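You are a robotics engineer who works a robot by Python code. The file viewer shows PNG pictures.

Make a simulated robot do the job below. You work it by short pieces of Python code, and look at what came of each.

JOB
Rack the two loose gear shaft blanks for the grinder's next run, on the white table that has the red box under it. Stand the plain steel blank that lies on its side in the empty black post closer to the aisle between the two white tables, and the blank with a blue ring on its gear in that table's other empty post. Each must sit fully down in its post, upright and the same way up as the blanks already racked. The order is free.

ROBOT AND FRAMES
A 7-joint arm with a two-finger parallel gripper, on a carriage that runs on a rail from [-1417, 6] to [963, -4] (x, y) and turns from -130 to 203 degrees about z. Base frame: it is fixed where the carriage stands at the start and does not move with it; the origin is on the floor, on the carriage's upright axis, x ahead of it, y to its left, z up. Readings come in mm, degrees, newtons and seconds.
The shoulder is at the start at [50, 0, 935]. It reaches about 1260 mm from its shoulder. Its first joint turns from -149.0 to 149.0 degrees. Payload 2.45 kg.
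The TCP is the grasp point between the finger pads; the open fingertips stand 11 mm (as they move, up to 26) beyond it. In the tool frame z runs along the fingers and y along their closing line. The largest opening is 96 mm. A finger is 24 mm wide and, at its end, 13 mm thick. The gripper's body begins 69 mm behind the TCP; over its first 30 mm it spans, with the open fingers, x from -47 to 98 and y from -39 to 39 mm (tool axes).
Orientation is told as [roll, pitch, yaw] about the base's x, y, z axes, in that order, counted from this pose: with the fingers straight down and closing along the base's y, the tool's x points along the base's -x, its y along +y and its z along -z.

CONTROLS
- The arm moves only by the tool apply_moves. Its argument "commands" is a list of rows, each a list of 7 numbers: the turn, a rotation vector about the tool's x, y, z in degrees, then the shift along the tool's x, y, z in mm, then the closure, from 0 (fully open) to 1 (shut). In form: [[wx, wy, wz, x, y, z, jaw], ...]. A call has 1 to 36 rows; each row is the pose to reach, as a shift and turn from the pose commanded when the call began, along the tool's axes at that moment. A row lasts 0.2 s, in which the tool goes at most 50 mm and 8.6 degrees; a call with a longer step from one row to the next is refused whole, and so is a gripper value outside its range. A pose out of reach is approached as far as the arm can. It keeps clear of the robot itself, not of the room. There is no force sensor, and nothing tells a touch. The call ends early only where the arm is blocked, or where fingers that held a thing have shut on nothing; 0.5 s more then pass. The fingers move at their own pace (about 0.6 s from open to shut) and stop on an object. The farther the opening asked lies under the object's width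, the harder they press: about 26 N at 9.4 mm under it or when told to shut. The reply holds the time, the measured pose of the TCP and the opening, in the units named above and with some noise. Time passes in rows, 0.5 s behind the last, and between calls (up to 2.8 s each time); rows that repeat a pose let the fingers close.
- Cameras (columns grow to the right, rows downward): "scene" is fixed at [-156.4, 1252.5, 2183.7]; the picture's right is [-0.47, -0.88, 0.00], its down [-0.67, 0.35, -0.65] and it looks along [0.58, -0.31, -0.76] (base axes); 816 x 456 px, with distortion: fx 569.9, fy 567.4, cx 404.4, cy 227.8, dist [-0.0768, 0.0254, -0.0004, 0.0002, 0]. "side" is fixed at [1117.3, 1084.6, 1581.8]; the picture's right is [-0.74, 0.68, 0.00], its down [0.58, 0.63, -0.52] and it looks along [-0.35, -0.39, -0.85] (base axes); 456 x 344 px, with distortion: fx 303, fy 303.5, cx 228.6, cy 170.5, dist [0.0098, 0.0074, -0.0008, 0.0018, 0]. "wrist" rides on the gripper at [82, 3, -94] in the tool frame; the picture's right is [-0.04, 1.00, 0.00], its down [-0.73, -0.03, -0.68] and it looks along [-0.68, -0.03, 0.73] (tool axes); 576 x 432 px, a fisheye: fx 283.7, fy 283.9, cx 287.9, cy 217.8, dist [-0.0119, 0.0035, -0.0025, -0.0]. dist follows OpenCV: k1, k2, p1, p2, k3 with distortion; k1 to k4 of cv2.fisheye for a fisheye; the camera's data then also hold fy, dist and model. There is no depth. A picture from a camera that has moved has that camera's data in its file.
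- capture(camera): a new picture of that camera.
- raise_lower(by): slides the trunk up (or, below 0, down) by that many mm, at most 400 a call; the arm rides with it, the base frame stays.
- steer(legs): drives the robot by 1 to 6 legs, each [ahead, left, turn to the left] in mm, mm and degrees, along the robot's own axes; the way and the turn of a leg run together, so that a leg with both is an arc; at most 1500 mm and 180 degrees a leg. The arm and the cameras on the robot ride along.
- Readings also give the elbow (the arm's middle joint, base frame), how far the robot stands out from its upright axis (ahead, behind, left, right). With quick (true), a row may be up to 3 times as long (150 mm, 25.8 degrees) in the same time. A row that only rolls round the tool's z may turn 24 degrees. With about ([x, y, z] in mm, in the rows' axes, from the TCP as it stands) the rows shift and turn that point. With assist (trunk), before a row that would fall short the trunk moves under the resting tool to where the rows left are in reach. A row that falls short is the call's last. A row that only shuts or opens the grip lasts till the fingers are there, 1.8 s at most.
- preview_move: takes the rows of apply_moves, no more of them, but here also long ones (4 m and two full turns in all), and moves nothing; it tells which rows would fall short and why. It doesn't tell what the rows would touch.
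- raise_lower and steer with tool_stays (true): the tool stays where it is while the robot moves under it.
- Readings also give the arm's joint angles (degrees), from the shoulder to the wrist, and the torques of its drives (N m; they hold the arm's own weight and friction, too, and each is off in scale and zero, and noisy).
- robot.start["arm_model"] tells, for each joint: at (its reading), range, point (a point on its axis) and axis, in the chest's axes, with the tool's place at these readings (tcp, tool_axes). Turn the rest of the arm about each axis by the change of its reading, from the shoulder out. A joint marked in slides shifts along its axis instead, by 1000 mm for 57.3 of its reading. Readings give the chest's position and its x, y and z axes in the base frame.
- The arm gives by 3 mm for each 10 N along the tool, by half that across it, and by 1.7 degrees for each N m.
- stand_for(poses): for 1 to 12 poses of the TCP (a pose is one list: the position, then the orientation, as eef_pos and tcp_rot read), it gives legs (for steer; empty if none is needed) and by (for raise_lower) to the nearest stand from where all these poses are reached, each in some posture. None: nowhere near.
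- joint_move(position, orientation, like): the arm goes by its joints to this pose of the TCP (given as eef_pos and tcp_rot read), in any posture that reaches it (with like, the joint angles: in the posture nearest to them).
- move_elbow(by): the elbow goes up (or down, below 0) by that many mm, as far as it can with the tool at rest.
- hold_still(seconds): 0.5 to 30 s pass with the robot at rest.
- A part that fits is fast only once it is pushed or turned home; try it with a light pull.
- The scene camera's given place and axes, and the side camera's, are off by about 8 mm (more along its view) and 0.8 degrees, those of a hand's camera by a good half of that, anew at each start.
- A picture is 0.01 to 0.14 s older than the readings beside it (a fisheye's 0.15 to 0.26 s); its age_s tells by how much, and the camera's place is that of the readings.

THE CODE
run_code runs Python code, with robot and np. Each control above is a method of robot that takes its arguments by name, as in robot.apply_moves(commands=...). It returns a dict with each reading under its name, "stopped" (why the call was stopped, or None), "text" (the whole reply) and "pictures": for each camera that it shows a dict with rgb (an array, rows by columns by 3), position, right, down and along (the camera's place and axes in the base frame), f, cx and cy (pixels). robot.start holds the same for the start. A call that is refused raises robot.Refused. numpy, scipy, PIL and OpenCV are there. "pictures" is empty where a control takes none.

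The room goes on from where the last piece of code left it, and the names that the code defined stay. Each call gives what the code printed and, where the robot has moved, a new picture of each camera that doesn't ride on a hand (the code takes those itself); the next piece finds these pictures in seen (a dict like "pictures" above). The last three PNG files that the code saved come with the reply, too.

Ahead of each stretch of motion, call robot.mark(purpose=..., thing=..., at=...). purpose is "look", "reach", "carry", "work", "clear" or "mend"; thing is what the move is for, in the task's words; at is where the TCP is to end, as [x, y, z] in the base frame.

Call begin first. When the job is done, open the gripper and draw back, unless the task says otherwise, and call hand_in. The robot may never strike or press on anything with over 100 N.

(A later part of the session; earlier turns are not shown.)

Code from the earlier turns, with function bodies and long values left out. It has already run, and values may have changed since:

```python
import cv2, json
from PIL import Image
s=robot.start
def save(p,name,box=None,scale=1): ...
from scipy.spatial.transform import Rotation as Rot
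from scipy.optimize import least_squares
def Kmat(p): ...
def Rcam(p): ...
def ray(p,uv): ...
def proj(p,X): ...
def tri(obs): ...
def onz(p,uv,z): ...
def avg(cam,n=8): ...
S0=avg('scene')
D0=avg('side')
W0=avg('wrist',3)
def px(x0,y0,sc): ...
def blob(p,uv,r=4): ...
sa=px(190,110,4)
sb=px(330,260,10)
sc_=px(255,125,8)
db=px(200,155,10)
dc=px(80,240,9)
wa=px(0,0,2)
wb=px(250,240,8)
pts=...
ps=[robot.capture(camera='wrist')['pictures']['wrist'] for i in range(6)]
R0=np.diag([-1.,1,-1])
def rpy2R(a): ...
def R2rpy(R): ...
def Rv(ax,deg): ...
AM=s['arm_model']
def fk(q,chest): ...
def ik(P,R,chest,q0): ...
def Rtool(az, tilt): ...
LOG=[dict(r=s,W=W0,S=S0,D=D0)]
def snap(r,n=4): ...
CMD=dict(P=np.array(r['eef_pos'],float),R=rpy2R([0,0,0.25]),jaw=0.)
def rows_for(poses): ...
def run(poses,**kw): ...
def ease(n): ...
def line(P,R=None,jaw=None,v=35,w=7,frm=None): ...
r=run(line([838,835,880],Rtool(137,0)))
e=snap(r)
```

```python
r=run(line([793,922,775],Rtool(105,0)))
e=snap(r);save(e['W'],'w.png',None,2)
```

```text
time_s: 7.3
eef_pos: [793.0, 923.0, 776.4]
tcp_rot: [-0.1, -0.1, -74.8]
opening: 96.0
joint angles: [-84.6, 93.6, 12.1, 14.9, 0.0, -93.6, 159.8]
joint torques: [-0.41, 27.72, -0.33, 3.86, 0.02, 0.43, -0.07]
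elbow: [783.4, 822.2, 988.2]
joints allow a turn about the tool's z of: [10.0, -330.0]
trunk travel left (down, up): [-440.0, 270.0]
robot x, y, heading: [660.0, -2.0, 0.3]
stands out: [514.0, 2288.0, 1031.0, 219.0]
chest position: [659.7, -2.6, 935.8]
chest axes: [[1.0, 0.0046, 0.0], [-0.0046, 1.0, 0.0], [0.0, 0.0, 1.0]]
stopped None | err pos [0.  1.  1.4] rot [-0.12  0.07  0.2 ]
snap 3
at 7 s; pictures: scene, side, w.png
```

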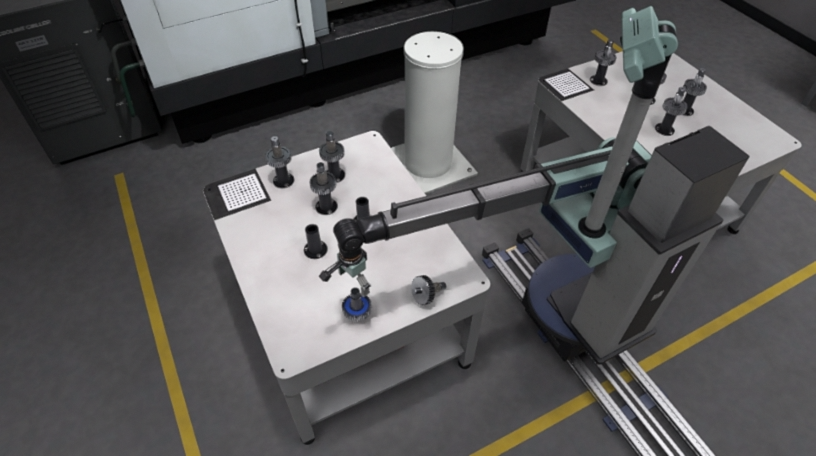

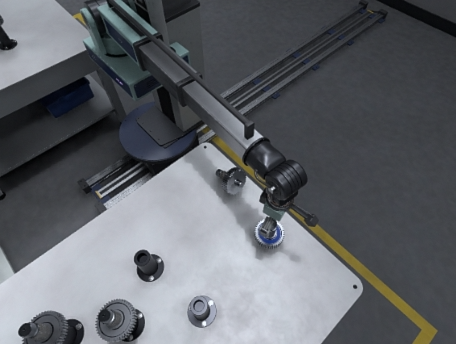

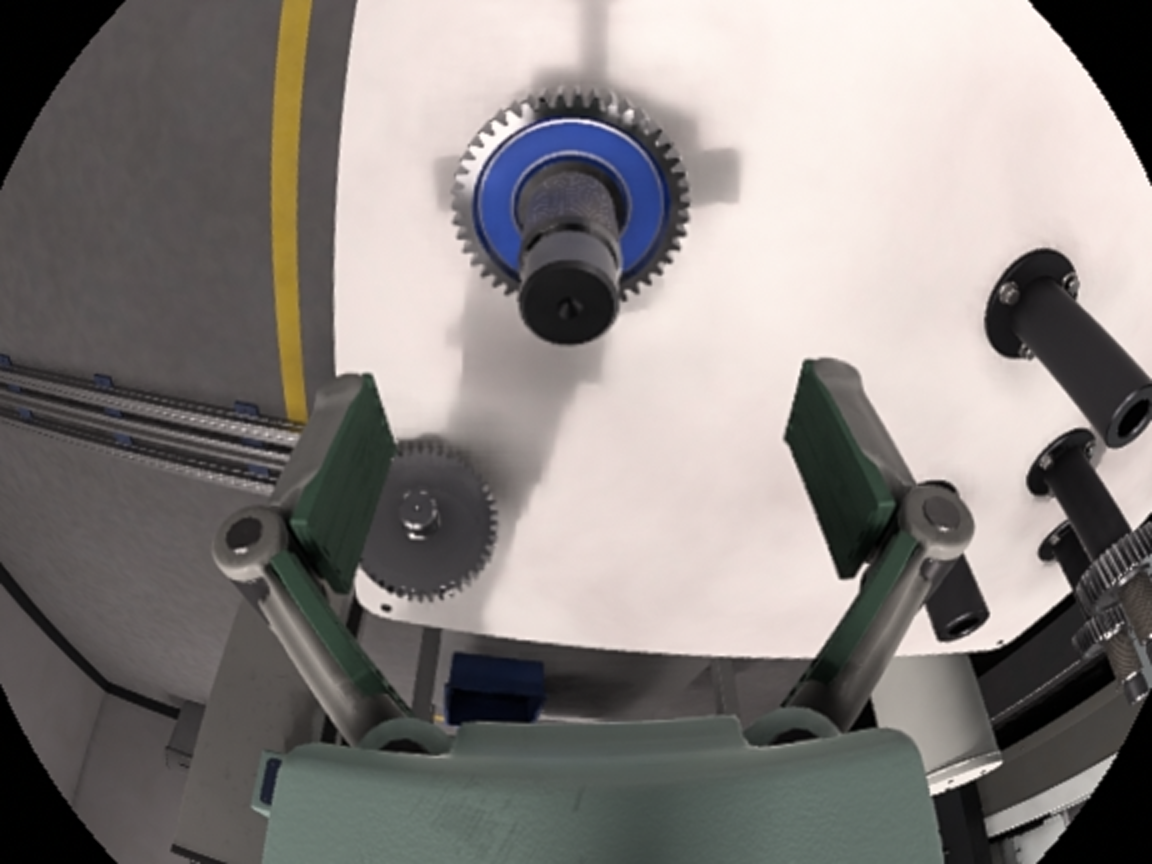

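```python
W=[l['W'] for l in LOG]
save(W[3],'a.png',(215,30,360,185),7)
save(W[2],'b.png',(90,55,215,180),8)
def montage(items,name,half=20,sc=8,cols=4):
    tiles=[]
    for p,uv,marks in items:
        u,v=int(round(uv[0])),int(round(uv[1]));im=cv2.copyMakeBorder(p['rgb'],200,200,200,200,cv2.BORDER_CONSTANT)
        t=im[v-half+200:v+half+200,u-half+200:u+half+200]
        t=(255*(t/255.)**0.7).astype(np.uint8)
        t=cv2.resize(t,None,fx=sc,fy=sc,interpolation=cv2.INTER_CUBIC)
        for col,m in marks:
            for q in np.reshape(m,(-1,2)):
                cv2.circle(t,(int(round((q[0]-(u-half)+.5)*sc-.5)),int(round((q[1]-(v-half)+.5)*sc-.5))),1,col,-1)
        cv2.putText(t,f'{u-half},{v-half}',(2,14),0,.5,(255,0,255),1)
        tiles.append(t)
    while len(tiles)%cols: tiles.append(np.zeros_like(tiles[0]))
    Image.fromarray(np.vstack([np.hstack(tiles[i:i+cols]) for i in range(0,len(tiles),cols)])).save(name)
it=[]
for p,X in [(W[1],[1138,740,722]),(W[2],[1138,740,722]),(W[3],[1138,740,722]),(D0,[1138,740,722]),(W[2],[1098,945,722]),(W[3],[1098,945,722]),(D0,[1098,945,722]),(W[1],[793,922,730]),(W[3],[744,739,669]),(W[2],[744,739,669]),(W[3],[707,496,605]),(W[3],[1590,492,605])]:
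    it.append((p,proj(p,X),[((255,0,0),proj(p,X))]))
montage(it,'c.png')
```

```text
at 7 s; pictures: a.png, b.png, c.png
```

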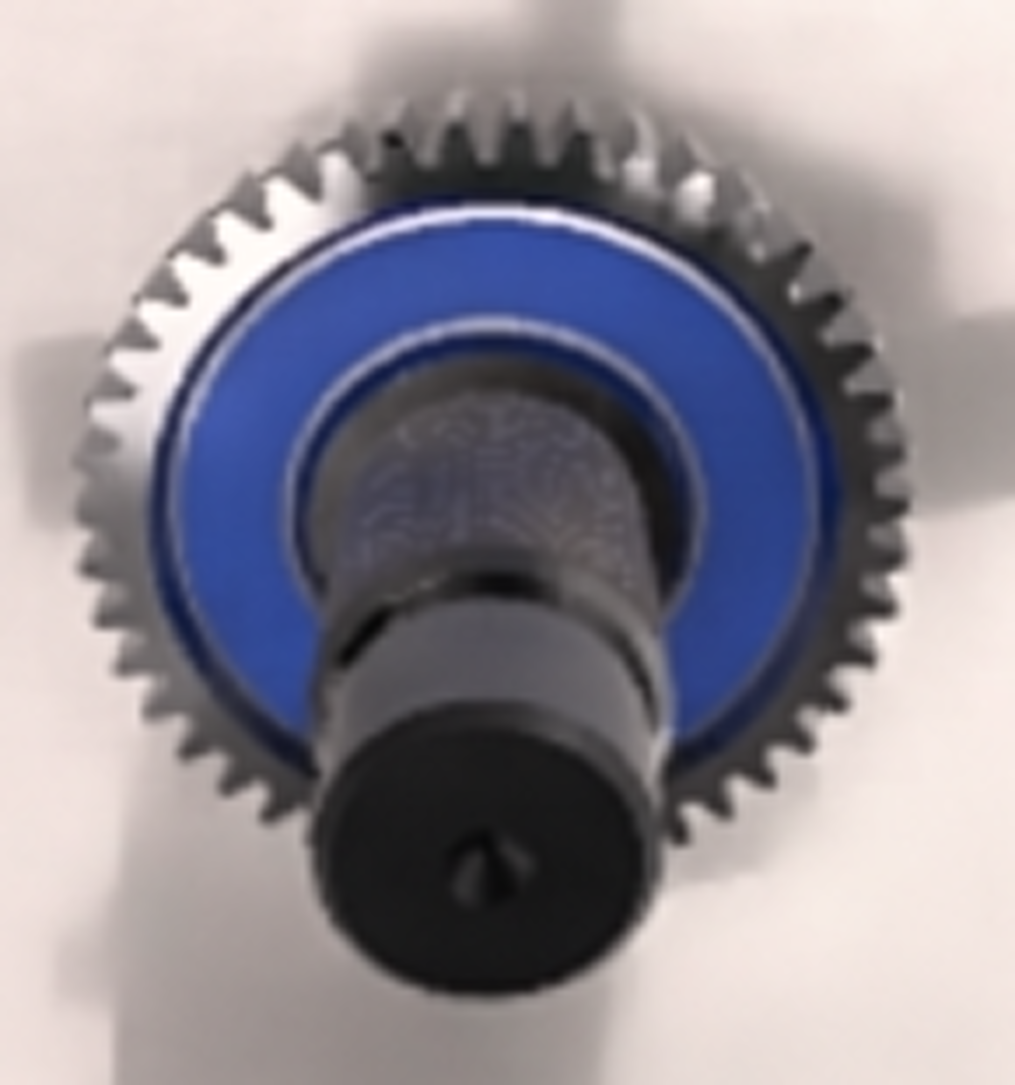

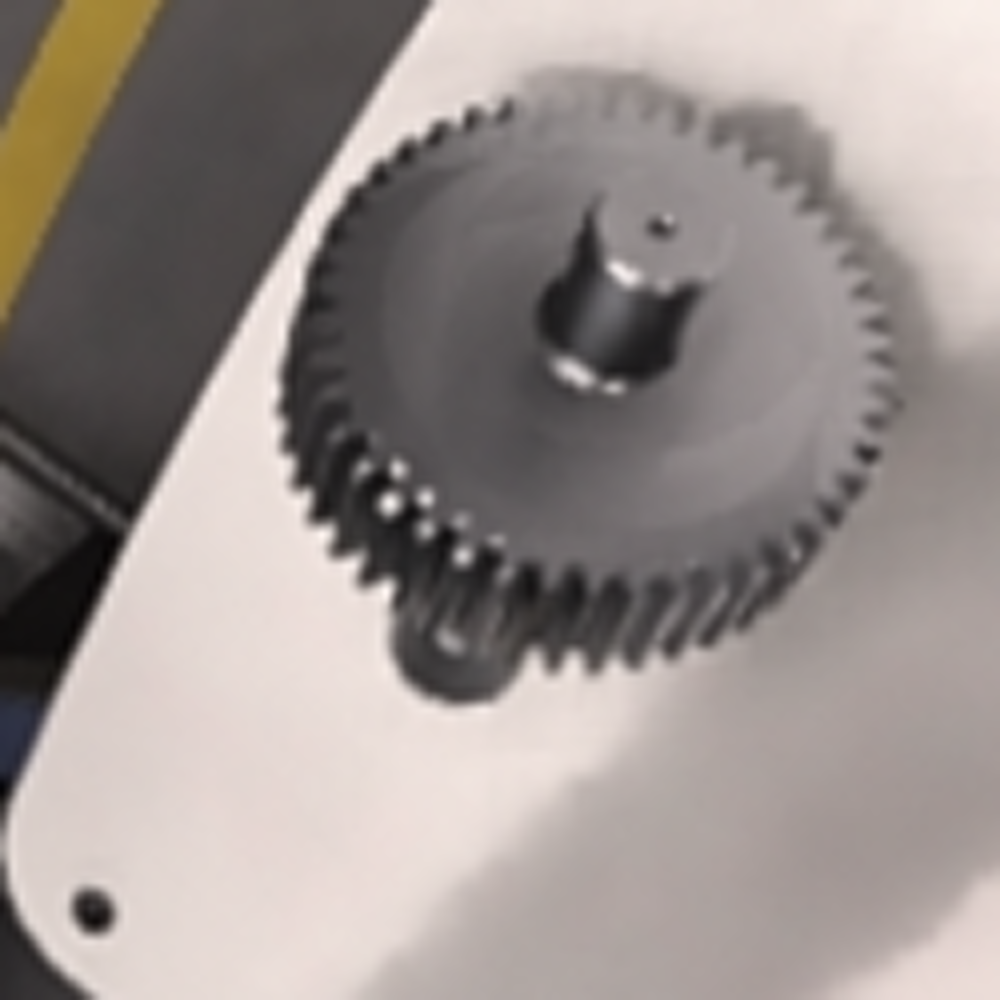

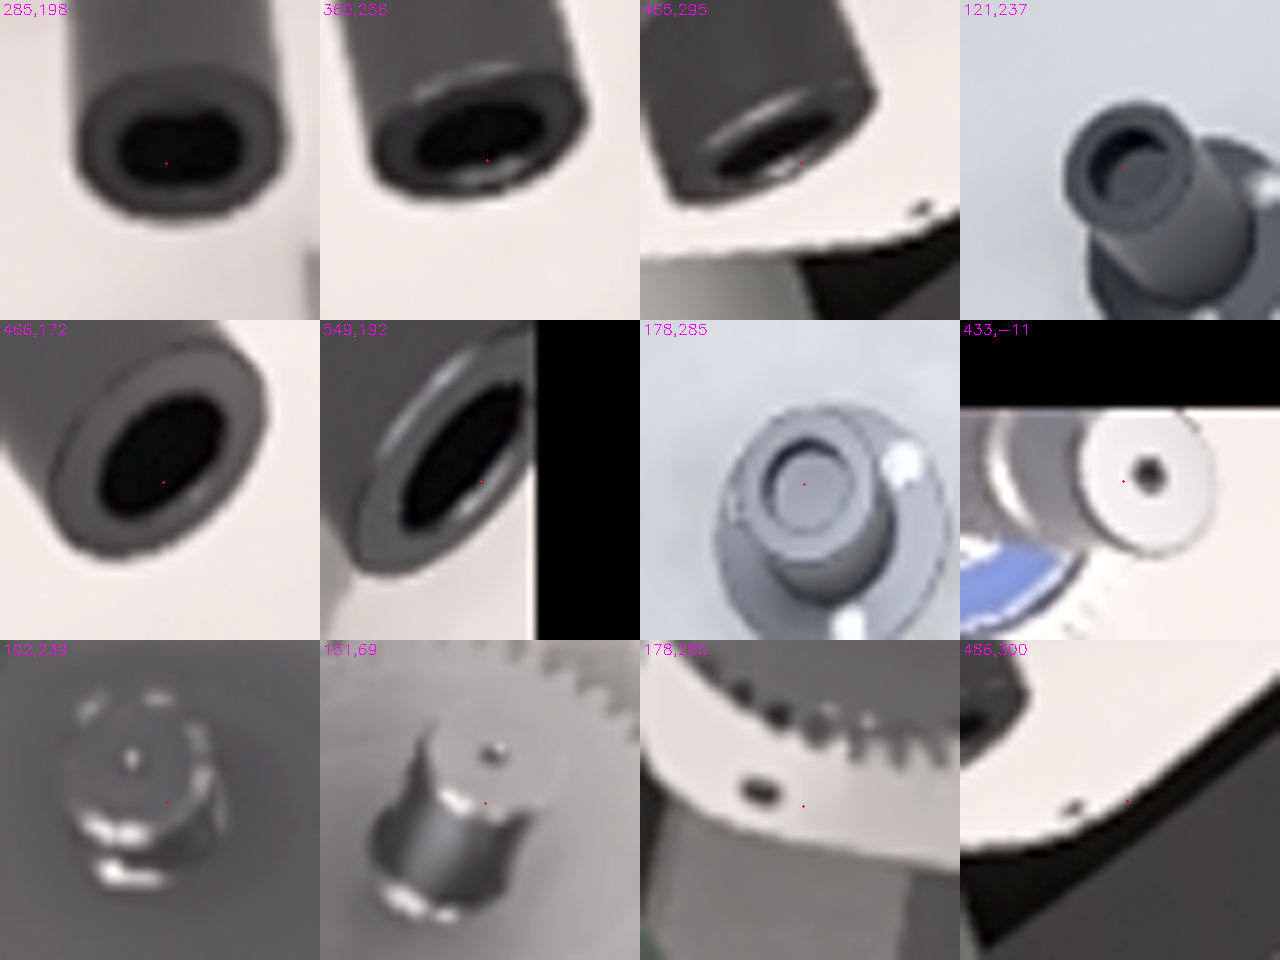

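```python
def toolpose(i):
    rr=LOG[i]['r'];return np.array(rr['eef_pos'],float),rpy2R(rr['tcp_rot'])
for i in range(4):
    P,R=toolpose(i);print(R.T@(W[i]['position']-P),Rot.from_matrix(R.T@Rcam(W[i])).as_rotvec(degrees=True))
MT=np.mean([toolpose(i)[1].T@(W[i]['position']-toolpose(i)[0]) for i in range(4)],0)
MR=Rot.from_matrix([toolpose(i)[1].T@Rcam(W[i]) for i in range(4)]).mean().as_matrix()
def tile(x0,y0,X,Y,sc=8,T=320): return px(x0,y0,sc)(X%T,Y%T)
def pic(c): return S0 if c=='S' else D0 if c=='D' else LOG[c]['W']
OBS=[('h1','S',pts['h1'][0][1],.3),('h1','D',pts['h1'][1][1],.3),('h1',0,pts['h1'][2][1],.3),('h1',2,blob(W[2],wa(203,338),6),.3),('h1',3,tile(178,286,760,792),.3),
('h2','S',pts['h2'][0][1],.3),('h2','D',pts['h2'][1][1],.3),
('h3','S',blob(S0,sa(738,101)),.3),('h3',1,blob(W[1],wa(449,590)),.3),('h3',2,blob(W[2],wa(744,660),3),.3),('h3',3,tile(486,300,1072,808),.3),
('bt','S',sb(252,308),.6),('bt','D',db(726,682),.3),('bt',0,wb(1012,532),.7),('bt',1,tile(433,-11,1149,475),.3),('bt',3,px(215,30,7)(488,868),.5),
('st',2,px(90,55,8)(661,226),.4),('st',3,tile(192,239,132,760),.6),
('At',1,tile(285,198,180,143),.5),('At',2,tile(360,256,480,132),.5),('At',3,tile(465,295,775,143),.5),('At','D',tile(121,237,1128,168),.5),('At','S',sc_(858,608),.6),('At',0,wb(436,910),.8),
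('Bt',2,tile(466,172,161,451),.5),('Bt',3,tile(549,192,460,452),.7),('Bt','D',tile(178,285,808,485),.5),('Bt','S',sc_(455,832),.6),('Bt',0,wb(908,850),.8),
('Ct','S',sc_(523,320),.6),('Ct','D',dc(213,682),.5)]
def mkcam(base,pos,R):
    p=dict(base);p['position']=pos;p['right'],p['down'],p['along']=R.T;return p
def rv(d): return Rot.from_rotvec(np.radians(d)).as_matrix()
def tool_of(i,V):
    w=LOG[i]['W'];R=Rcam(w)@MR.T;P=w['position']-R@MT
    d=V.get(f'f{i}',np.zeros(6));return P+d[:3],rv(d[3:])@R
def cam(c,V):
    if c in('S','D'):
        b=pic(c);d=V[c];return mkcam(b,b['position']+Rcam(b)@d[:3],Rcam(b)@rv(d[3:]))
    P,R=tool_of(c,V);d=V['W'];return mkcam(pic(c),P+R@(MT+d[:3]),R@MR@rv(d[3:]))
V={'S':np.zeros(6),'D':np.zeros(6),'W':np.zeros(6)}
for i in range(4):V[f'f{i}']=np.zeros(6)
for n in set(o[0] for o in OBS): V[n]=tri([(pic(o[1]),o[2]) for o in OBS if o[0]==n])[0]
EXTRA=[]
def resid(V):
    C={c:cam(c,V) for c in ['S','D']+[int(k[1:]) for k in V if k[0]=='f' and k[1:].isdigit()]}
    out=[(proj(C[c],V[n])-uv)/sg for n,c,uv,sg in OBS]
    out+=[V['S']/[6,6,12,.6,.6,.6],V['D']/[6,6,12,.6,.6,.6],V['W']/[4,4,4,.35,.35,.35]]
    out+=[V[k]/[.3,.3,.3,.08,.08,.08] for k in V if k[0]=='f' and k[1:].isdigit()]
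    out+=[[(V['h1'][2]-V['h2'][2])/.3,(V['h1'][2]-V['h3'][2])/.3,(V['At'][2]-V['Bt'][2])/.3]]
    for f in EXTRA: out.append(f(V,C))
    return np.concatenate(out)
def solve(V,res=None,keys=None,show=True):
    res=res or resid;keys=keys or list(V);sz=[len(V[k]) for k in keys];ix=np.r_[0,np.cumsum(sz)]
    un=lambda x:{**V,**{k:x[ix[i]:ix[i+1]] for i,k in enumerate(keys)}}
    o=least_squares(lambda x:res(un(x)),np.concatenate([V[k] for k in keys]).astype(float),loss='soft_l1',f_scale=2,x_scale='jac',max_nfev=40)
    sd=np.sqrt(np.diag(np.linalg.pinv(o.jac.T@o.jac)));V=un(o.x)
    if show:
        print('cost',2*o.cost,'n',len(o.fun)-len(o.x))
        for i,k in enumerate(keys):
            print(k,V[k],'+-',sd[ix[i]:ix[i+1]])
    return V
V=solve(V)
for n,c,uv,sg in OBS: print(n,c,proj(cam(c,V),V[n])-uv,end='; ')
```

```text
[ 82.14   2.9  -93.74] [-32.81 -34.28  87.5 ]
[ 82.05   2.03 -92.16] [-33.07 -34.14  87.46]
[ 81.09   1.98 -93.43] [-32.93 -34.34  87.51]
[ 81.1    2.43 -93.35] [-32.84 -34.23  87.77]
cost 30.779315487342025 n 41
S [ 0.17 -1.37  3.07 -0.32 -0.09 -0.44] +- [4.98 4.86 5.74 0.15 0.14 0.16]
D [ 0.02  2.35 -1.43  0.15  0.4  -0.07] +- [4.23 3.77 4.03 0.21 0.23 0.2 ]
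W [ 1.57 -2.86 -0.26  0.21  0.45 -0.06] +- [1.02 1.38 3.61 0.12 0.12 0.11]
f0 [-0.    0.03 -0.04  0.06  0.02 -0.03] +- [0.3  0.3  0.3  0.08 0.07 0.08]
f1 [ 0.01 -0.03 -0.   -0.03  0.   -0.13] +- [0.3  0.3  0.29 0.08 0.07 0.09]
f2 [-0.02 -0.02  0.06  0.01  0.05  0.02] +- [0.28 0.29 0.29 0.07 0.07 0.07]
f3 [ 0.01  0.02 -0.02 -0.06 -0.03  0.2 ] +- [0.29 0.29 0.29 0.08 0.07 0.09]
Bt [1093.29  950.13  718.01] +- [1.43 0.96 3.93]
At [1132.53  744.16  717.91] +- [1.36 1.09 3.93]
Ct [1269.05  835.32  819.03] +- [2.38 2.14 5.64]
h2 [ 703.59 1213.25  606.33] +- [2.03 1.76 3.98]
h3 [1556.32  498.59  606.39] +- [2.91 2.1  3.98]
st [738.23 744.99 665.17] +- [1.47 1.59 4.21]
h1 [700.11 502.02 606.35] +- [1.58 1.34 3.97]
bt [787.33 925.76 730.89] +- [1.19 0.86 3.88]
h1 S [ 0.07 -0.08]; h1 D [ 0.11 -0.06]; h1 0 [ 0.25 -0.26]; h1 2 [-0.21 -0.04]; h1 3 [0.33 0.19]; h2 S [-0.04 -0.05]; h2 D [ 0.03 -0.05]; h3 S [-0.04  0.06]; h3 1 [-0.58 -0.05]; h3 2 [ 0.25 -0.33]; h3 3 [0.16 0.05]; bt S [0.11 0.09]; bt D [-0.15  0.06]; bt 0 [-0.12  1.14]; bt 1 [-0.01  0.08]; bt 3 [-0.19 -0.11]; st 2 [0. 0.]; st 3 [-0.01 -0.  ]; At 1 [ 0.5 -0.1]; At 2 [0.05 0.56]; At 3 [-0.09  0.13]; At D [-0.  -0.1]; At S [-0.05  0.24]; At 0 [-0.7   0.03]; Bt 2 [-0.17  0.15]; Bt 3 [-0.33 -0.59]; Bt D [0.   0.17]; Bt S [-0.2   0.08]; Bt 0 [-0.48 -0.03]; Ct S [ 0.15 -0.1 ]; Ct D [0.05 0.06];
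at 7 s; pictures: none, as the robot has not moved
```

```python
p=robot.capture(camera='wrist')['pictures']['wrist'];print(p['position'],W[3]['position'],np.round(p['along'],4).tolist(),np.round(W[3]['along'],4).tolist(), np.round(p['right'],4).tolist(),np.round(W[3]['right'],4).tolist())
w3b=avg('wrist',4)
print(cv2.phaseCorrelate(w3b['rgb'][30:180,210:360].mean(2),W[3]['rgb'][30:180,210:360].mean(2)))
def toolcam(V): d=V['W'];return mkcam(W[0],MT+d[:3],MR@rv(d[3:]))
tc=toolcam(V)
mk=[((255,0,0),proj(tc,[[x,y,z] for x in(-12,12) for y in(-48,48) for z in (11,0,-11,-20,-30)]))]
montage([(W[2],(165,245),mk),(W[3],(425,240),mk)],'c.png',half=70,sc=6,cols=2)
```

```text
[ 774.2 1002.1  869.6] [ 774.2 1002.1  869.6] [0.1489, -0.6622, -0.7343] [0.1489, -0.6622, -0.7343] [0.9754, 0.2204, -0.0011] [0.9754, 0.2204, -0.0011]
((-0.005825311885857332, -0.009489602874054981), 1.0002730710268761)
at 7 s; pictures: c.png
```

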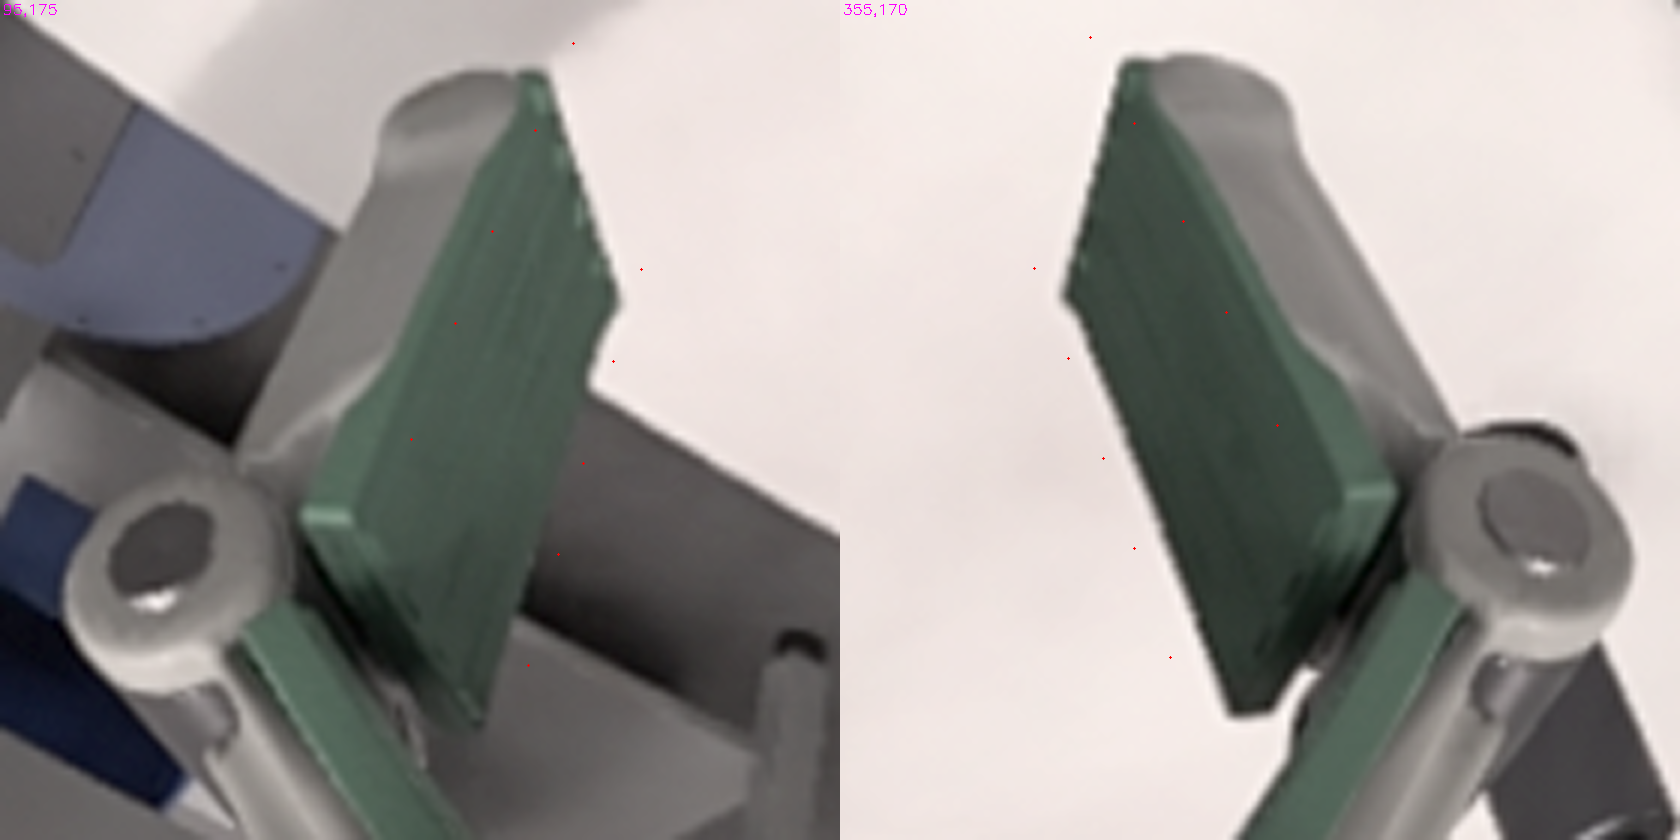

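```python
L_=px(95,175,6);R_=px(355,170,6)
PADS=[(1,-1,0,L_(547,70)),(-1,-1,0,L_(620,302)),(1,-1,1,L_(352,517)),(-1,-1,1,L_(483,722)),(1,1,0,R_(282,62)),(-1,1,0,R_(222,297)),(1,1,1,R_(503,495)),(-1,1,1,R_(388,712))]
V['pad']=np.array([11,48,11,-28.])
def padres(V,C):
    tc=toolcam(V);w,g,z0,z1=V['pad']
    return np.r_[np.concatenate([(proj(tc,[a*w,b*g,z1 if c else z0])-uv)/.7 for a,b,c,uv in PADS]),(g-48)/.5,(z0-10.7)/1.]
EXTRA=[padres]
V=solve(V);print(padres(V,None))
```

```text
cost 65.0082078707225 n 55
S [ 0.71 -2.24  7.82 -0.43 -0.09 -0.44] +- [4.91 4.84 5.44 0.15 0.14 0.15]
D [ 0.19  3.15  3.28  0.08  0.37 -0.04] +- [4.21 3.6  3.36 0.21 0.23 0.19]
W [ 0.11 -3.05  3.69  0.36  0.44 -0.04] +- [0.84 0.3  1.31 0.11 0.1  0.09]
f0 [ 0.01  0.02  0.    0.06 -0.01 -0.04] +- [0.3  0.3  0.3  0.08 0.07 0.07]
f1 [-0.08 -0.08 -0.02 -0.05  0.03 -0.1 ] +- [0.3  0.3  0.29 0.08 0.07 0.08]
f2 [-0.04 -0.01  0.04  0.01  0.05  0.02] +- [0.28 0.28 0.29 0.07 0.07 0.07]
f3 [ 0.11  0.07 -0.01 -0.07 -0.03  0.22] +- [0.29 0.29 0.29 0.08 0.07 0.08]
Bt [1093.33  949.24  713.81] +- [1.34 0.93 1.63]
At [1132.12  743.71  713.7 ] +- [1.29 0.98 1.62]
Ct [1268.79  834.38  814.29] +- [2.36 2.12 4.51]
h2 [ 703.87 1212.47  601.64] +- [1.62 1.64 1.8 ]
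h3 [1554.38  499.02  601.68] +- [2.84 1.99 1.81]
st [738.54 744.42 660.95] +- [0.8  1.33 2.17]
h1 [700.3  501.59 601.64] +- [1.16 1.21 1.78]
bt [787.54 925.1  727.45] +- [0.49 0.66 1.37]
pad [ 11.62  49.23  10.42 -32.46] +- [0.22 0.48 0.99 1.09]
[-1.2   0.21 -1.56 -1.77  1.84 -0.96  0.91  1.85  1.33  0.3   1.42 -1.41
 -1.19 -0.04 -1.82  1.68  2.45 -0.28]
at 7 s; pictures: none, as the robot has not moved
```

```python
from scipy.ndimage import map_coordinates
V['pad']=np.array([11,48,11,-32,12,49.])
def padres(V,C):
    tc=toolcam(V);w,g,z0,z1,w1,g1=V['pad']
    return np.r_[np.concatenate([(proj(tc,[a*(w1 if c else w),b*(g1 if c else g),z1 if c else z0])-uv)/.7 for a,b,c,uv in PADS]),(g-48.5)/1,(g1-g)/1,(z0-10.7)/1.,(w1-w)/1.]
def sdf_rays(o,d,base,ax,cyls):
    # signed least distance of rays to a union of coaxial cylinders (h0,h1,r), and range
    oo=o-base;oa=oo@ax;da_=d@ax;op=oo-oa*ax;dp=d-np.outer(da_,ax)
    best=np.full(len(d),1e9);t0=np.linalg.norm(oo);T=np.zeros(len(d))
    A=(dp**2).sum(1);B=2*dp@op;Cc=op@op
    for c in cyls:
        h0,h1,rr=c[:3];ch=c[3] if len(c)>3 else 0
        k=min(3.,(h1-h0)/2-.01)
        def f(t):
            x=np.sqrt(np.maximum(A*t*t+B*t+Cc,0))-rr;y=np.abs(oa+da_*t-(h0+h1)/2)-(h1-h0)/2
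            return np.maximum(np.maximum(x,y),(x+y+ch)/1.414)
        lo=np.full(len(d),max(t0-250,1.));hi=np.full(len(d),t0+250)
        for _ in range(44):
            m=(lo+hi)/2;up=f(m+1e-5)>f(m-1e-5);hi=np.where(up,m,hi);lo=np.where(up,lo,m)
        v=f(lo);T=np.where(v<best,lo,T);best=np.minimum(best,v)
    return best,T
def circ(c,ax,r,n=72):
    ax=np.array(ax,float);u=np.cross(ax,[1,0,0.1]);u/=np.linalg.norm(u);v=np.cross(ax,u);a=np.linspace(0,2*np.pi,n,endpoint=False)
    return np.array(c)+r*(np.outer(np.cos(a),u)+np.outer(np.sin(a),v))
def outline(p,base,ax,cyls,step=2.):
    out=[];hulls=[]
    for c in cyls:
        hulls.append(cv2.convexHull(np.vstack([proj(p,circ(base+ax*h,ax,c[2])) for h in c[:2]]).astype(np.float32)))
    for i,h in enumerate(hulls):
        h=h.reshape(-1,2).astype(float);cen=h.mean(0);h=np.vstack([h,h[:1]]);sl=np.r_[0,np.cumsum(np.linalg.norm(np.diff(h,axis=0),axis=1))]
        for s_ in np.arange(0,sl[-1],step):
            k=np.searchsorted(sl,s_,'right')-1;t=(h[k+1]-h[k])/(sl[k+1]-sl[k]);q=h[k]+t*(s_-sl[k]);n=np.array([t[1],-t[0]]);n*=np.sign(n@(q-cen))
            if all(cv2.pointPolygonTest(g,(float(q[0]),float(q[1])),True)<-2.5 for j,g in enumerate(hulls) if j!=i): out.append((q,n))
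    return out
def edges(p,ol,rng=3.,minout=150,maxin=95):
    g=p['rgb'].astype(float).mean(2);res=[];ts=np.arange(-rng-2,rng+2.01,.1)
    for q,n in ol:
        xy=q+np.outer(ts,n)
        if xy.min()<1 or xy[:,0].max()>g.shape[1]-2 or xy[:,1].max()>g.shape[0]-2: continue
        pr=map_coordinates(g,[xy[:,1],xy[:,0]],order=1);gr=pr[10:]-pr[:-10];k=np.argmax(gr[15:-15])+20
        a,b=pr[k-18],pr[k+18]
        if b<minout or a>maxin: continue
        seg=pr[k-18:k+19];j=np.argmax(seg>(a+b)/2);t=ts[k-18+j-1]+.1*((a+b)/2-seg[j-1])/(seg[j]-seg[j-1])
        res.append(q+t*n)
    return np.array(res)
Z=np.array([0,0,1.])
V['post']=np.array([21,37.5,5.]);V['bias']=np.zeros(3)
def postcyl(V,n): h=V[n][2]-V['h1'][2];return [(-h,0,V['post'][0],1.),(-h,-h+V['post'][2],V['post'][1],.3)]
SIL={}
def getsil(c,n):
    p=cam(c,V);e=edges(p,outline(p,V[n],Z,postcyl(V,n)),2.);SIL[(c,n)]=(e,ray(p,e)@Rcam(p))
for c in [0,1,2,3,'S','D']:
    for n in ['At','Bt']:
        if (c,n)!=('D','Bt'): getsil(c,n)
def silres(V,C,split=False):
    out={}
    for (c,n),(e,dcam) in SIL.items():
        p=C[c];sd,T=sdf_rays(p['position'],dcam@Rcam(p).T,V[n],Z,postcyl(V,n))
        out[(c,n)]=(sd/T*p['f']-V['bias'][{'S':1,'D':2}.get(c,0)])/.5
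    return out if split else np.concatenate(list(out.values())+[V['bias']/.3])
EXTRA=[padres,silres]
import time;t=time.time();V=solve(V);print(time.time()-t)
C={c:cam(c,V) for c in [0,1,2,3,'S','D']}
print({k:(len(v),round(float(v.std()*.5),2)) for k,v in silres(V,C,True).items()})
montage([(C[c],proj(C[c],V[n]-[0,0,55]),[((0,255,0),[q for q,_ in outline(C[c],V[n],Z,postcyl(V,n))]),((255,0,0),SIL[(c,n)][0])]) for c in[1,2,3] for n in['At','Bt']],'c.png',half=55,sc=4,cols=3)
```

```text
cost 160.93535497553736 n 711
S [ 2.22 -0.83  1.58 -0.34 -0.13 -0.42] +- [2.01 1.29 2.09 0.04 0.06 0.12]
D [1.74 2.81 1.02 0.07 0.29 0.  ] +- [3.49 2.99 1.97 0.17 0.19 0.14]
W [ 2.05 -3.14  3.59  0.09  0.5   0.02] +- [0.61 0.25 1.15 0.06 0.09 0.08]
f0 [ 0.22  0.19 -0.23  0.07  0.03 -0.15] +- [0.32 0.31 0.32 0.08 0.06 0.08]
f1 [-0.27  0.13  0.05  0.05  0.03 -0.14] +- [0.32 0.29 0.28 0.06 0.06 0.08]
f2 [ 0.15  0.02  0.08 -0.03  0.04  0.06] +- [0.27 0.26 0.26 0.06 0.06 0.07]
f3 [ 0.18 -0.21 -0.13 -0.09  0.01  0.26] +- [0.29 0.3  0.27 0.07 0.06 0.08]
Bt [1093.44  949.96  716.72] +- [0.63 0.63 1.3 ]
At [1132.61  744.08  716.45] +- [0.73 0.63 1.32]
Ct [1268.99  835.49  817.79] +- [1.75 1.83 3.97]
h2 [ 704.13 1213.45  601.94] +- [1.24 1.05 1.4 ]
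h3 [1559.89  496.88  602.08] +- [2.09 1.59 1.41]
st [738.71 745.17 662.08] +- [0.71 1.26 2.05]
h1 [700.66 500.73 601.94] +- [1.02 0.86 1.37]
bt [787.29 926.15 728.11] +- [0.44 0.54 1.25]
pad [ 12.21  49.46  11.26 -31.59  11.55  50.74] +- [0.23 0.38 0.99 1.03 0.22 0.39]
post [23.22 42.21  5.11] +- [0.16 0.22 0.53]
bias [-0.15 -0.23 -0.03] +- [0.09 0.07 0.1 ]
15.115454196929932
{(0, 'At'): (33, 0.67), (0, 'Bt'): (34, 0.12), (1, 'At'): (80, 0.17), (1, 'Bt'): (53, 0.16), (2, 'At'): (90, 0.12), (2, 'Bt'): (99, 0.17), (3, 'At'): (49, 0.15), (3, 'Bt'): (107, 0.14), ('S', 'At'): (38, 0.11), ('S', 'Bt'): (38, 0.09), ('D', 'At'): (38, 0.13)}
at 7 s; pictures: c.png
```

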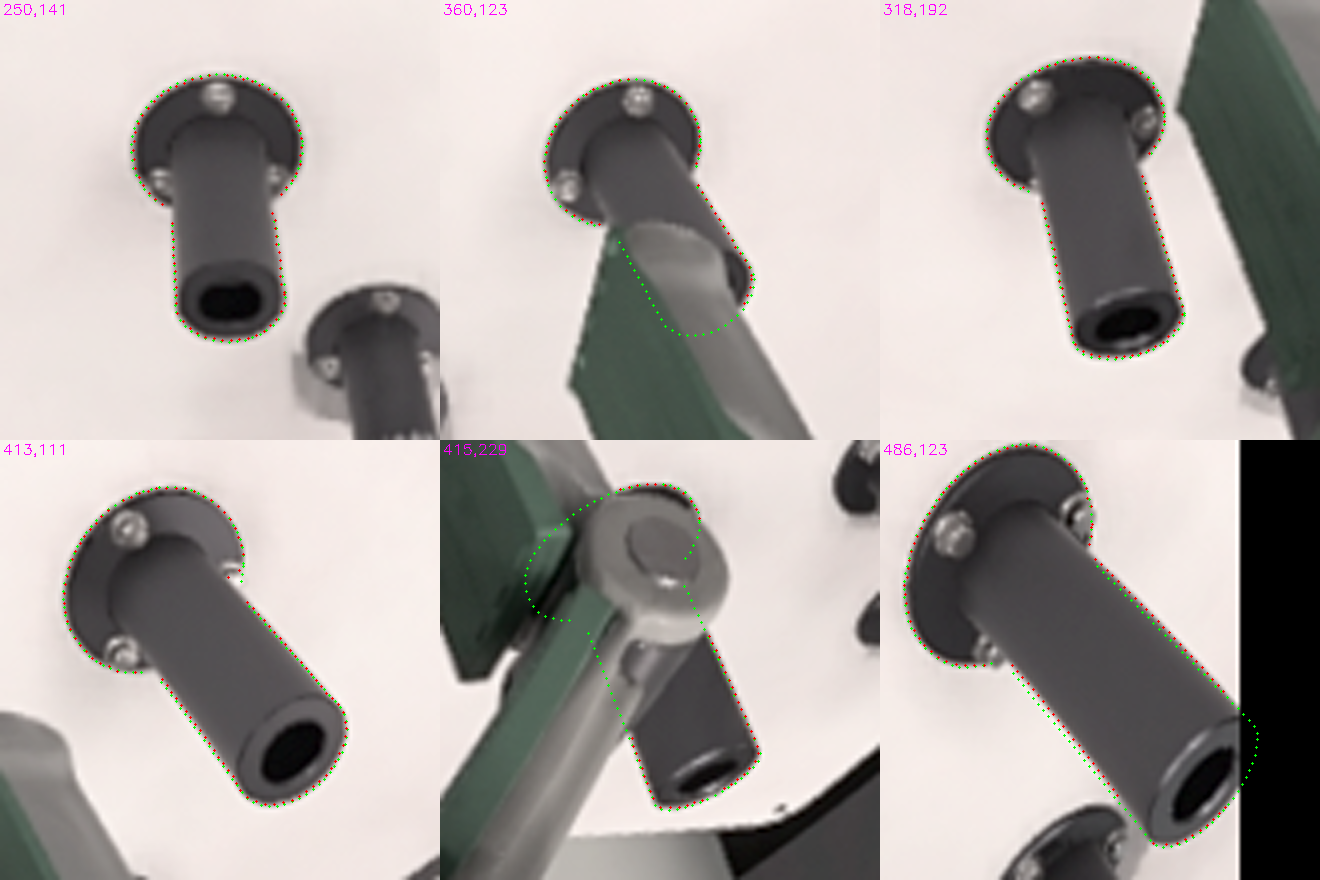

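```python
a7=px(215,30,7);p=C[3];bt=V['bt']
def rad_at(p,uv,z,c): return np.linalg.norm((onz(p,uv,z)-c)[:2])
def z_at(p,uv,r,c):
    d=ray(p,uv);o=p['position']-c;A=d[:2]@d[:2];B=2*o[:2]@d[:2];Cc=o[:2]@o[:2]-r*r
    t=(-B-np.sqrt(B*B-4*A*Cc))/2/A;return p['position'][2]+t*d[2]
def fitcirc(p,uvs,c):
    o=least_squares(lambda x:[rad_at(p,u,x[0],c)-x[1] for u in uvs],[680,20]);return o.x,o.fun
print('tip',fitcirc(p,[a7(309,850),a7(662,850),a7(486,996),a7(488,700)],bt))
print('ring out',fitcirc(p,[a7(150,505),a7(838,505),a7(495,195),a7(250,738),a7(735,745)],bt))
print('ring in',fitcirc(p,[a7(298,510),a7(688,510),a7(495,352)],bt))
print('teeth',fitcirc(p,[a7(75,520),a7(912,520),a7(268,822),a7(684,842),a7(490,120)],bt))
for n,uv in [('shaft l',a7(338,510)),('shaft r',a7(650,510)),('shaft l',a7(312,680)),('shaft r',a7(672,690))]:
    d=ray(p,uv);nn=np.cross(d,Z);print(n,(p['position']-bt)@nn/np.linalg.norm(nn))
print('tip bottom',z_at(p,a7(492,597),14,bt),'knurl top',z_at(p,a7(490,548),17,bt),'knurl bottom',z_at(p,a7(495,392),17,bt))
print('bore',[rad_at(C[2],tile(466,172,*u),716,V['Bt']) for u in[(213,398),(108,512),(135,420),(190,490)]],[rad_at(C[1],tile(285,198,*u),716,V['At']) for u in[(118,150),(244,148)]])
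b8=px(90,55,8)
ang=lambda p,a,b:np.arccos(ray(p,a)@ray(p,b))
print('stub dia',ang(C[2],b8(577,252),b8(696,303))*np.linalg.norm(V['st']-C[2]['position']+[0,-10,0]))
```

```text
tip (array([725.85,  13.96]), array([ 0.39,  0.03, -0.21, -0.21]))
ring out (array([649.8,  39.4]), array([-0.49, -0.02,  0.24, -0.26,  0.53]))
ring in (array([651.71,  22.07]), array([-0.14,  0.14, -0.  ]))
teeth (array([648.19,  47.99]), array([-0.03,  0.29, -0.27,  0.13, -0.12]))
shaft l 17.48512874266246
shaft r -17.99846056399991
shaft l 16.498895261623197
shaft r -16.801650521608302
tip bottom 705.0014850092842 knurl top 700.7761186084742 knurl bottom 650.3314417255837
bore [np.float64(13.761803578151545), np.float64(13.90153043783095), np.float64(12.073670516030713), np.float64(12.591598603046195)] [np.float64(13.193873078277695), np.float64(13.339114815048472)]
stub dia 19.81229579079173
at 7 s; pictures: none, as the robot has not moved
```

```python
for i in (1,2,3):
    P,R=tool_of(i,V);print(P,R2rpy(R),toolpose(i)[0])
OFF=np.array([0.1,0.8,0.8])
robot.mark(purpose='reach',thing='blank with a blue ring',at=[787.3,926.2,684])
G=np.array([787.3,926.2,684])-OFF;Rb=CMD['R']
ps=[(np.array([791,923.3,764.]),Rb,.05),(np.r_[G[:2]+[1,-.5],742],Rb,.15),(np.r_[G[:2],718],Rb,.25),(np.r_[G[:2],696],Rb,.33),(G,Rb,.4)]
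r=run(ps)
e=snap(r);save(e['W'],'w.png',None,2)
```

```text
[896.54 719.93 977.9 ] [0.07 0.09 0.22] [897.2 719.7 978.8]
[838.11 834.87 880.45] [ -0.21  -0.37 -42.93] [837.8 835.6 880. ]
[793.16 922.41 776.34] [ -0.09  -0.11 -74.74] [793.  923.  776.4]
time_s: 8.7
eef_pos: [786.0, 926.4, 682.8]
tcp_rot: [-0.1, -0.1, -74.9]
opening: 57.0
joint angles: [-85.0, 87.9, 12.2, 14.9, 0.0, -88.0, 160.3]
joint torques: [-0.53, 27.53, -4.19, 0.5, -0.01, 0.41, -0.09]
elbow: [778.7, 827.1, 904.8]
joints allow a turn about the tool's z of: [10.0, -330.0]
trunk travel left (down, up): [-440.0, 270.0]
robot x, y, heading: [660.0, -2.0, 0.3]
stands out: [514.0, 2288.0, 1035.0, 218.0]
chest position: [659.6, -2.6, 935.8]
chest axes: [[1.0, 0.0046, 0.0], [-0.0046, 1.0, 0.0], [0.0, 0.0, 1.0]]
stopped None | err pos [-1.2  1.  -0.4] rot [-0.12  0.07  0.1 ]
snap 4
at 9 s; pictures: scene, side, w.png
```

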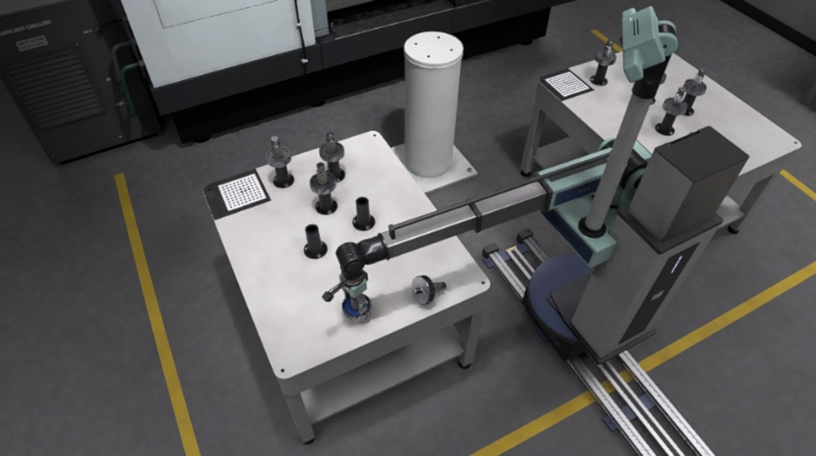

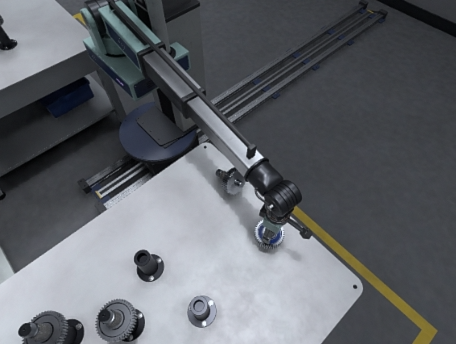

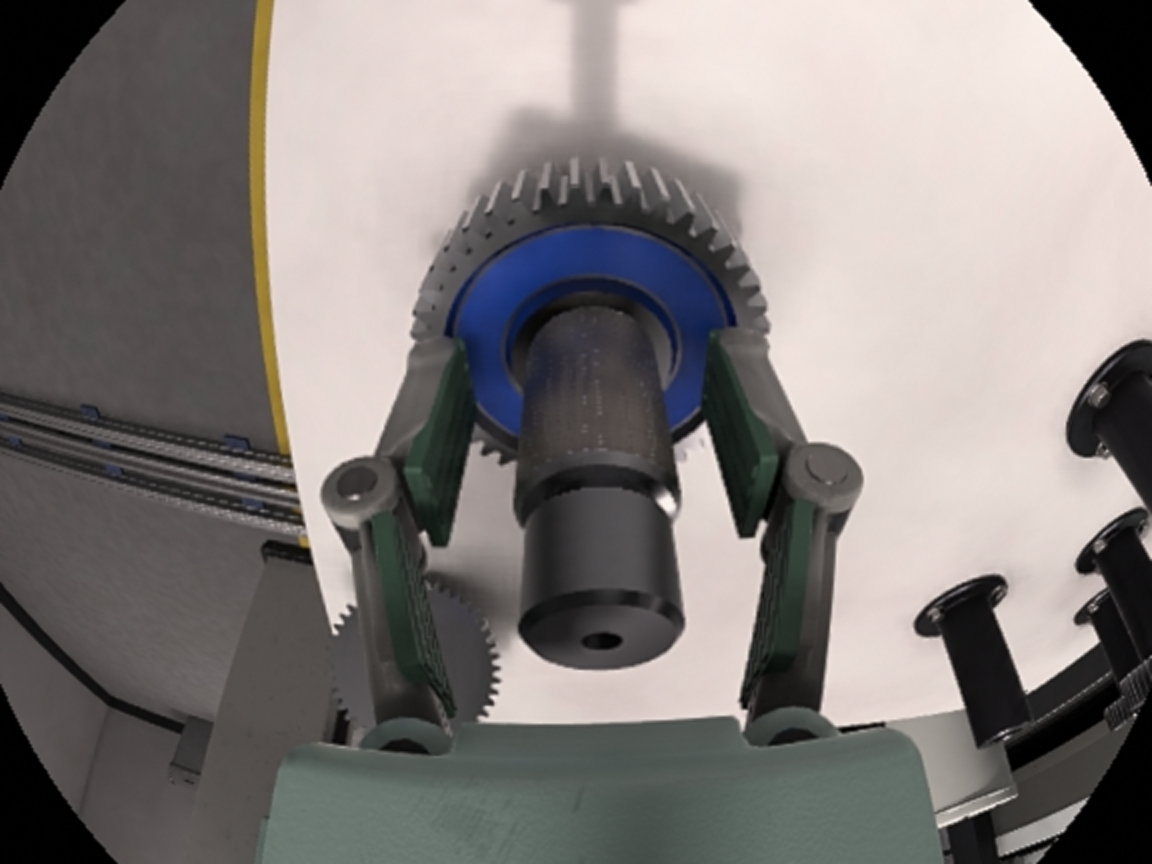

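```python
V['f4']=np.zeros(6)
OBS.append(('bt',4,blob(pic(4),wa(601,640),14),.5));print(OBS[-1],wa(601,640))
OBS[-1]=('bt',4,wa(601.5,640.5),.5)
getsil(4,'At');getsil(4,'Bt')
V=solve(V)
P,R=tool_of(4,V);print('tip in tool',R.T@(V['bt']-P),P,R2rpy(R))
def blank_marks(p,tip,ax):
    return [((255,0,0),proj(p,np.vstack([circ(tip-ax*h,ax,r_) for h,r_ in [(2,14),(28,17),(78,17),(78,39.4),(78,48),(102,48),(102,10),(126,10)]])))]
p=cam(4,V)
montage([(p,(298,205),blank_marks(p,V['bt'],Z))],'c.png',half=140,sc=4,cols=1)
```

```text
('bt', 4, (np.float64(300.2402973652563), np.float64(319.7776866732261)), 0.5) (300.25, 319.75)
cost 204.95533317118372 n 858
S [ 2.17 -0.79  0.92 -0.32 -0.13 -0.46] +- [2.28 1.24 1.06 0.04 0.07 0.12]
D [ 1.58  2.61  0.56  0.07  0.27 -0.05] +- [3.48 2.97 1.88 0.17 0.19 0.14]
W [ 1.94 -3.13  3.78  0.06  0.5   0.03] +- [0.58 0.24 1.13 0.06 0.08 0.07]
f0 [-0.07 -0.21 -0.1   0.06  0.03 -0.1 ] +- [0.29 0.31 0.29 0.08 0.05 0.07]
f1 [-0.24  0.28  0.17  0.05  0.03 -0.15] +- [0.31 0.32 0.29 0.06 0.06 0.08]
f2 [ 0.35  0.03  0.07 -0.04  0.03  0.1 ] +- [0.3  0.26 0.25 0.06 0.06 0.07]
f3 [ 0.47 -0.49  0.06 -0.07  0.01  0.33] +- [0.31 0.32 0.26 0.06 0.05 0.08]
Bt [1093.6   949.81  716.89] +- [0.6  0.61 1.28]
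At [1132.94  744.2   716.64] +- [0.7  0.63 1.29]
Ct [1269.26  835.68  818.08] +- [1.73 1.82 3.94]
h2 [ 703.87 1213.27  602.1 ] +- [1.21 0.98 1.36]
h3 [1560.65  497.    602.23] +- [2.04 1.57 1.37]
st [739.27 745.24 662.54] +- [0.68 1.26 2.04]
h1 [701.22 500.42 602.09] +- [0.98 0.85 1.33]
bt [787.62 925.93 729.94] +- [0.4  0.57 1.17]
pad [ 12.19  49.38  11.23 -31.54  11.54  50.66] +- [0.22 0.37 0.97 1.02 0.22 0.38]
post [23.29 42.21  5.37] +- [0.15 0.2  0.37]
bias [-0.18 -0.24 -0.04] +- [0.08 0.07 0.09]
f4 [-0.62  0.33 -0.41 -0.15  0.   -0.22] +- [0.34 0.31 0.33 0.07 0.06 0.08]
tip in tool [ -1.62   0.71 -46.5 ] [786.45 927.17 683.44] [ -0.13  -0.15 -75.18]
at 9 s; pictures: c.png
```

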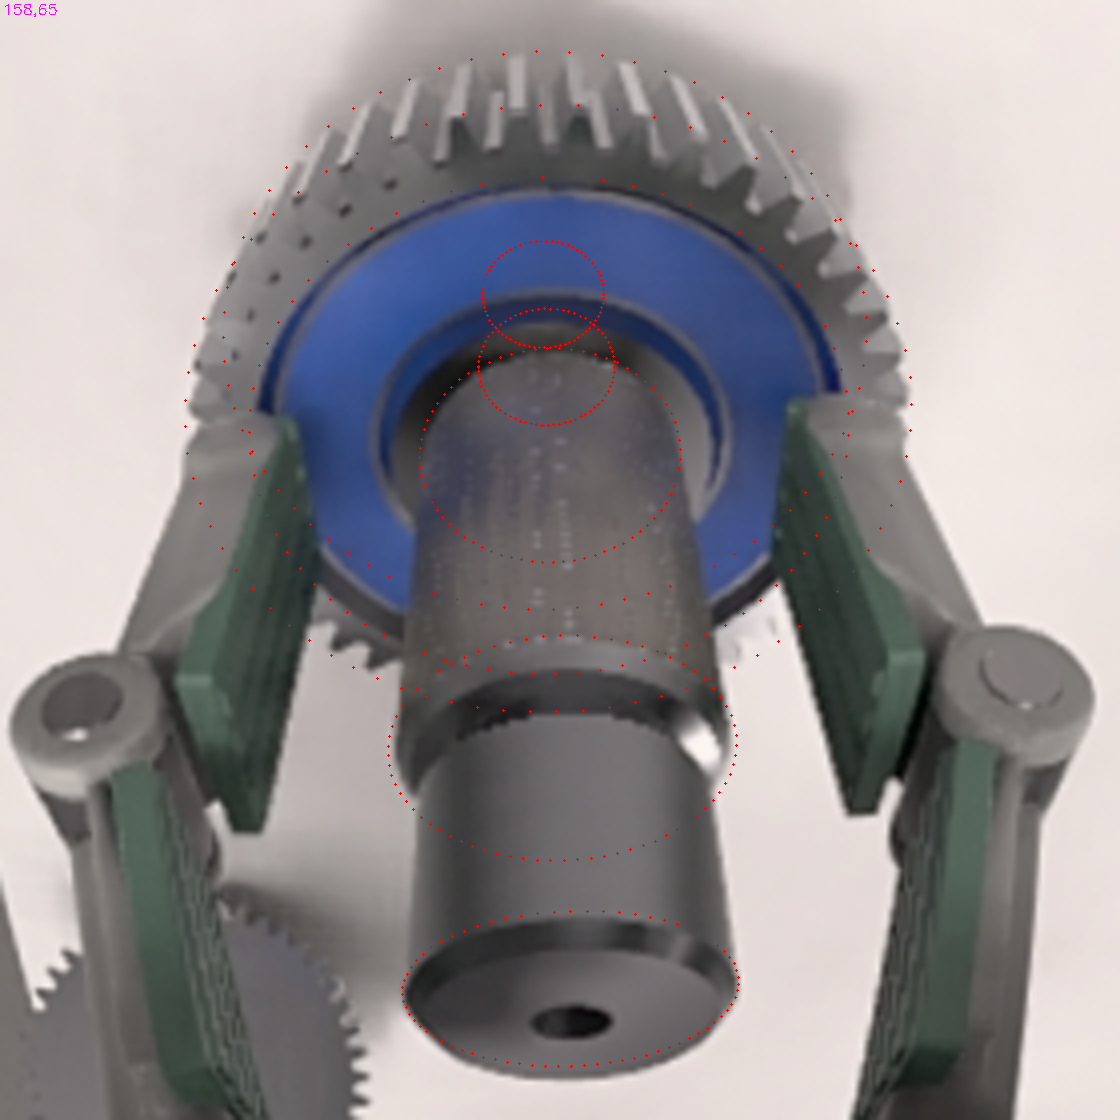

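```python
r=run([(CMD['P'],Rb,1.)])
e=snap(r);save(e['W'],'w0.png',None,2)
assert 25<r['opening']<37
robot.mark(purpose='carry',thing='blank with a blue ring',at=[1093,951,773])
P0=CMD['P'].copy()
r=run([(P0+d,Rb,1.) for d in np.array([[0,0,6],[0,0,20],[3,0,42],[10,1,66],[18,2,82]])])
e=snap(r);save(e['W'],'w.png',None,2)
```

```text
time_s: 9.8
eef_pos: [787.2, 926.2, 684.5]
tcp_rot: [-0.1, -0.1, -74.9]
opening: 32.8
joint angles: [-85.0, 87.9, 12.2, 14.9, 0.1, -88.0, 160.2]
joint torques: [-1.88, 28.0, -4.61, 0.71, 0.14, 0.26, -0.05]
elbow: [778.5, 829.0, 902.6]
joints allow a turn about the tool's z of: [10.0, -330.0]
trunk travel left (down, up): [-440.0, 270.0]
robot x, y, heading: [660.0, -2.0, 0.3]
stands out: [514.0, 2288.0, 1035.0, 218.0]
chest position: [659.7, -2.6, 935.8]
chest axes: [[1.0, 0.0046, -0.0001], [-0.0046, 1.0, 0.0], [0.0001, 0.0, 1.0]]
stopped None | err pos [0.  0.8 1.3] rot [-0.12  0.07  0.1 ]
snap 5
time_s: 11.8
eef_pos: [805.1, 928.1, 763.1]
tcp_rot: [-0.1, -0.1, -74.9]
opening: 32.8
joint angles: [-83.9, 92.9, 12.3, 15.0, 0.0, -92.8, 159.2]
joint torques: [0.01, 42.83, 0.29, 4.33, 0.03, 0.14, -0.14]
elbow: [793.1, 827.4, 975.2]
joints allow a turn about the tool's z of: [10.0, -330.0]
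trunk travel left (down, up): [-440.0, 270.0]
robot x, y, heading: [660.0, -2.0, 0.3]
stands out: [514.0, 2288.0, 1038.0, 219.0]
chest position: [659.4, -1.8, 935.0]
chest axes: [[1.0, 0.0047, -0.0002], [-0.0047, 1.0, -0.0014], [0.0002, 0.0014, 1.0]]
stopped None | err pos [-0.1  0.7 -2.1] rot [-0.12  0.07  0.1 ]
snap 6
at 12 s; pictures: scene, side, w0.png, w.png
```

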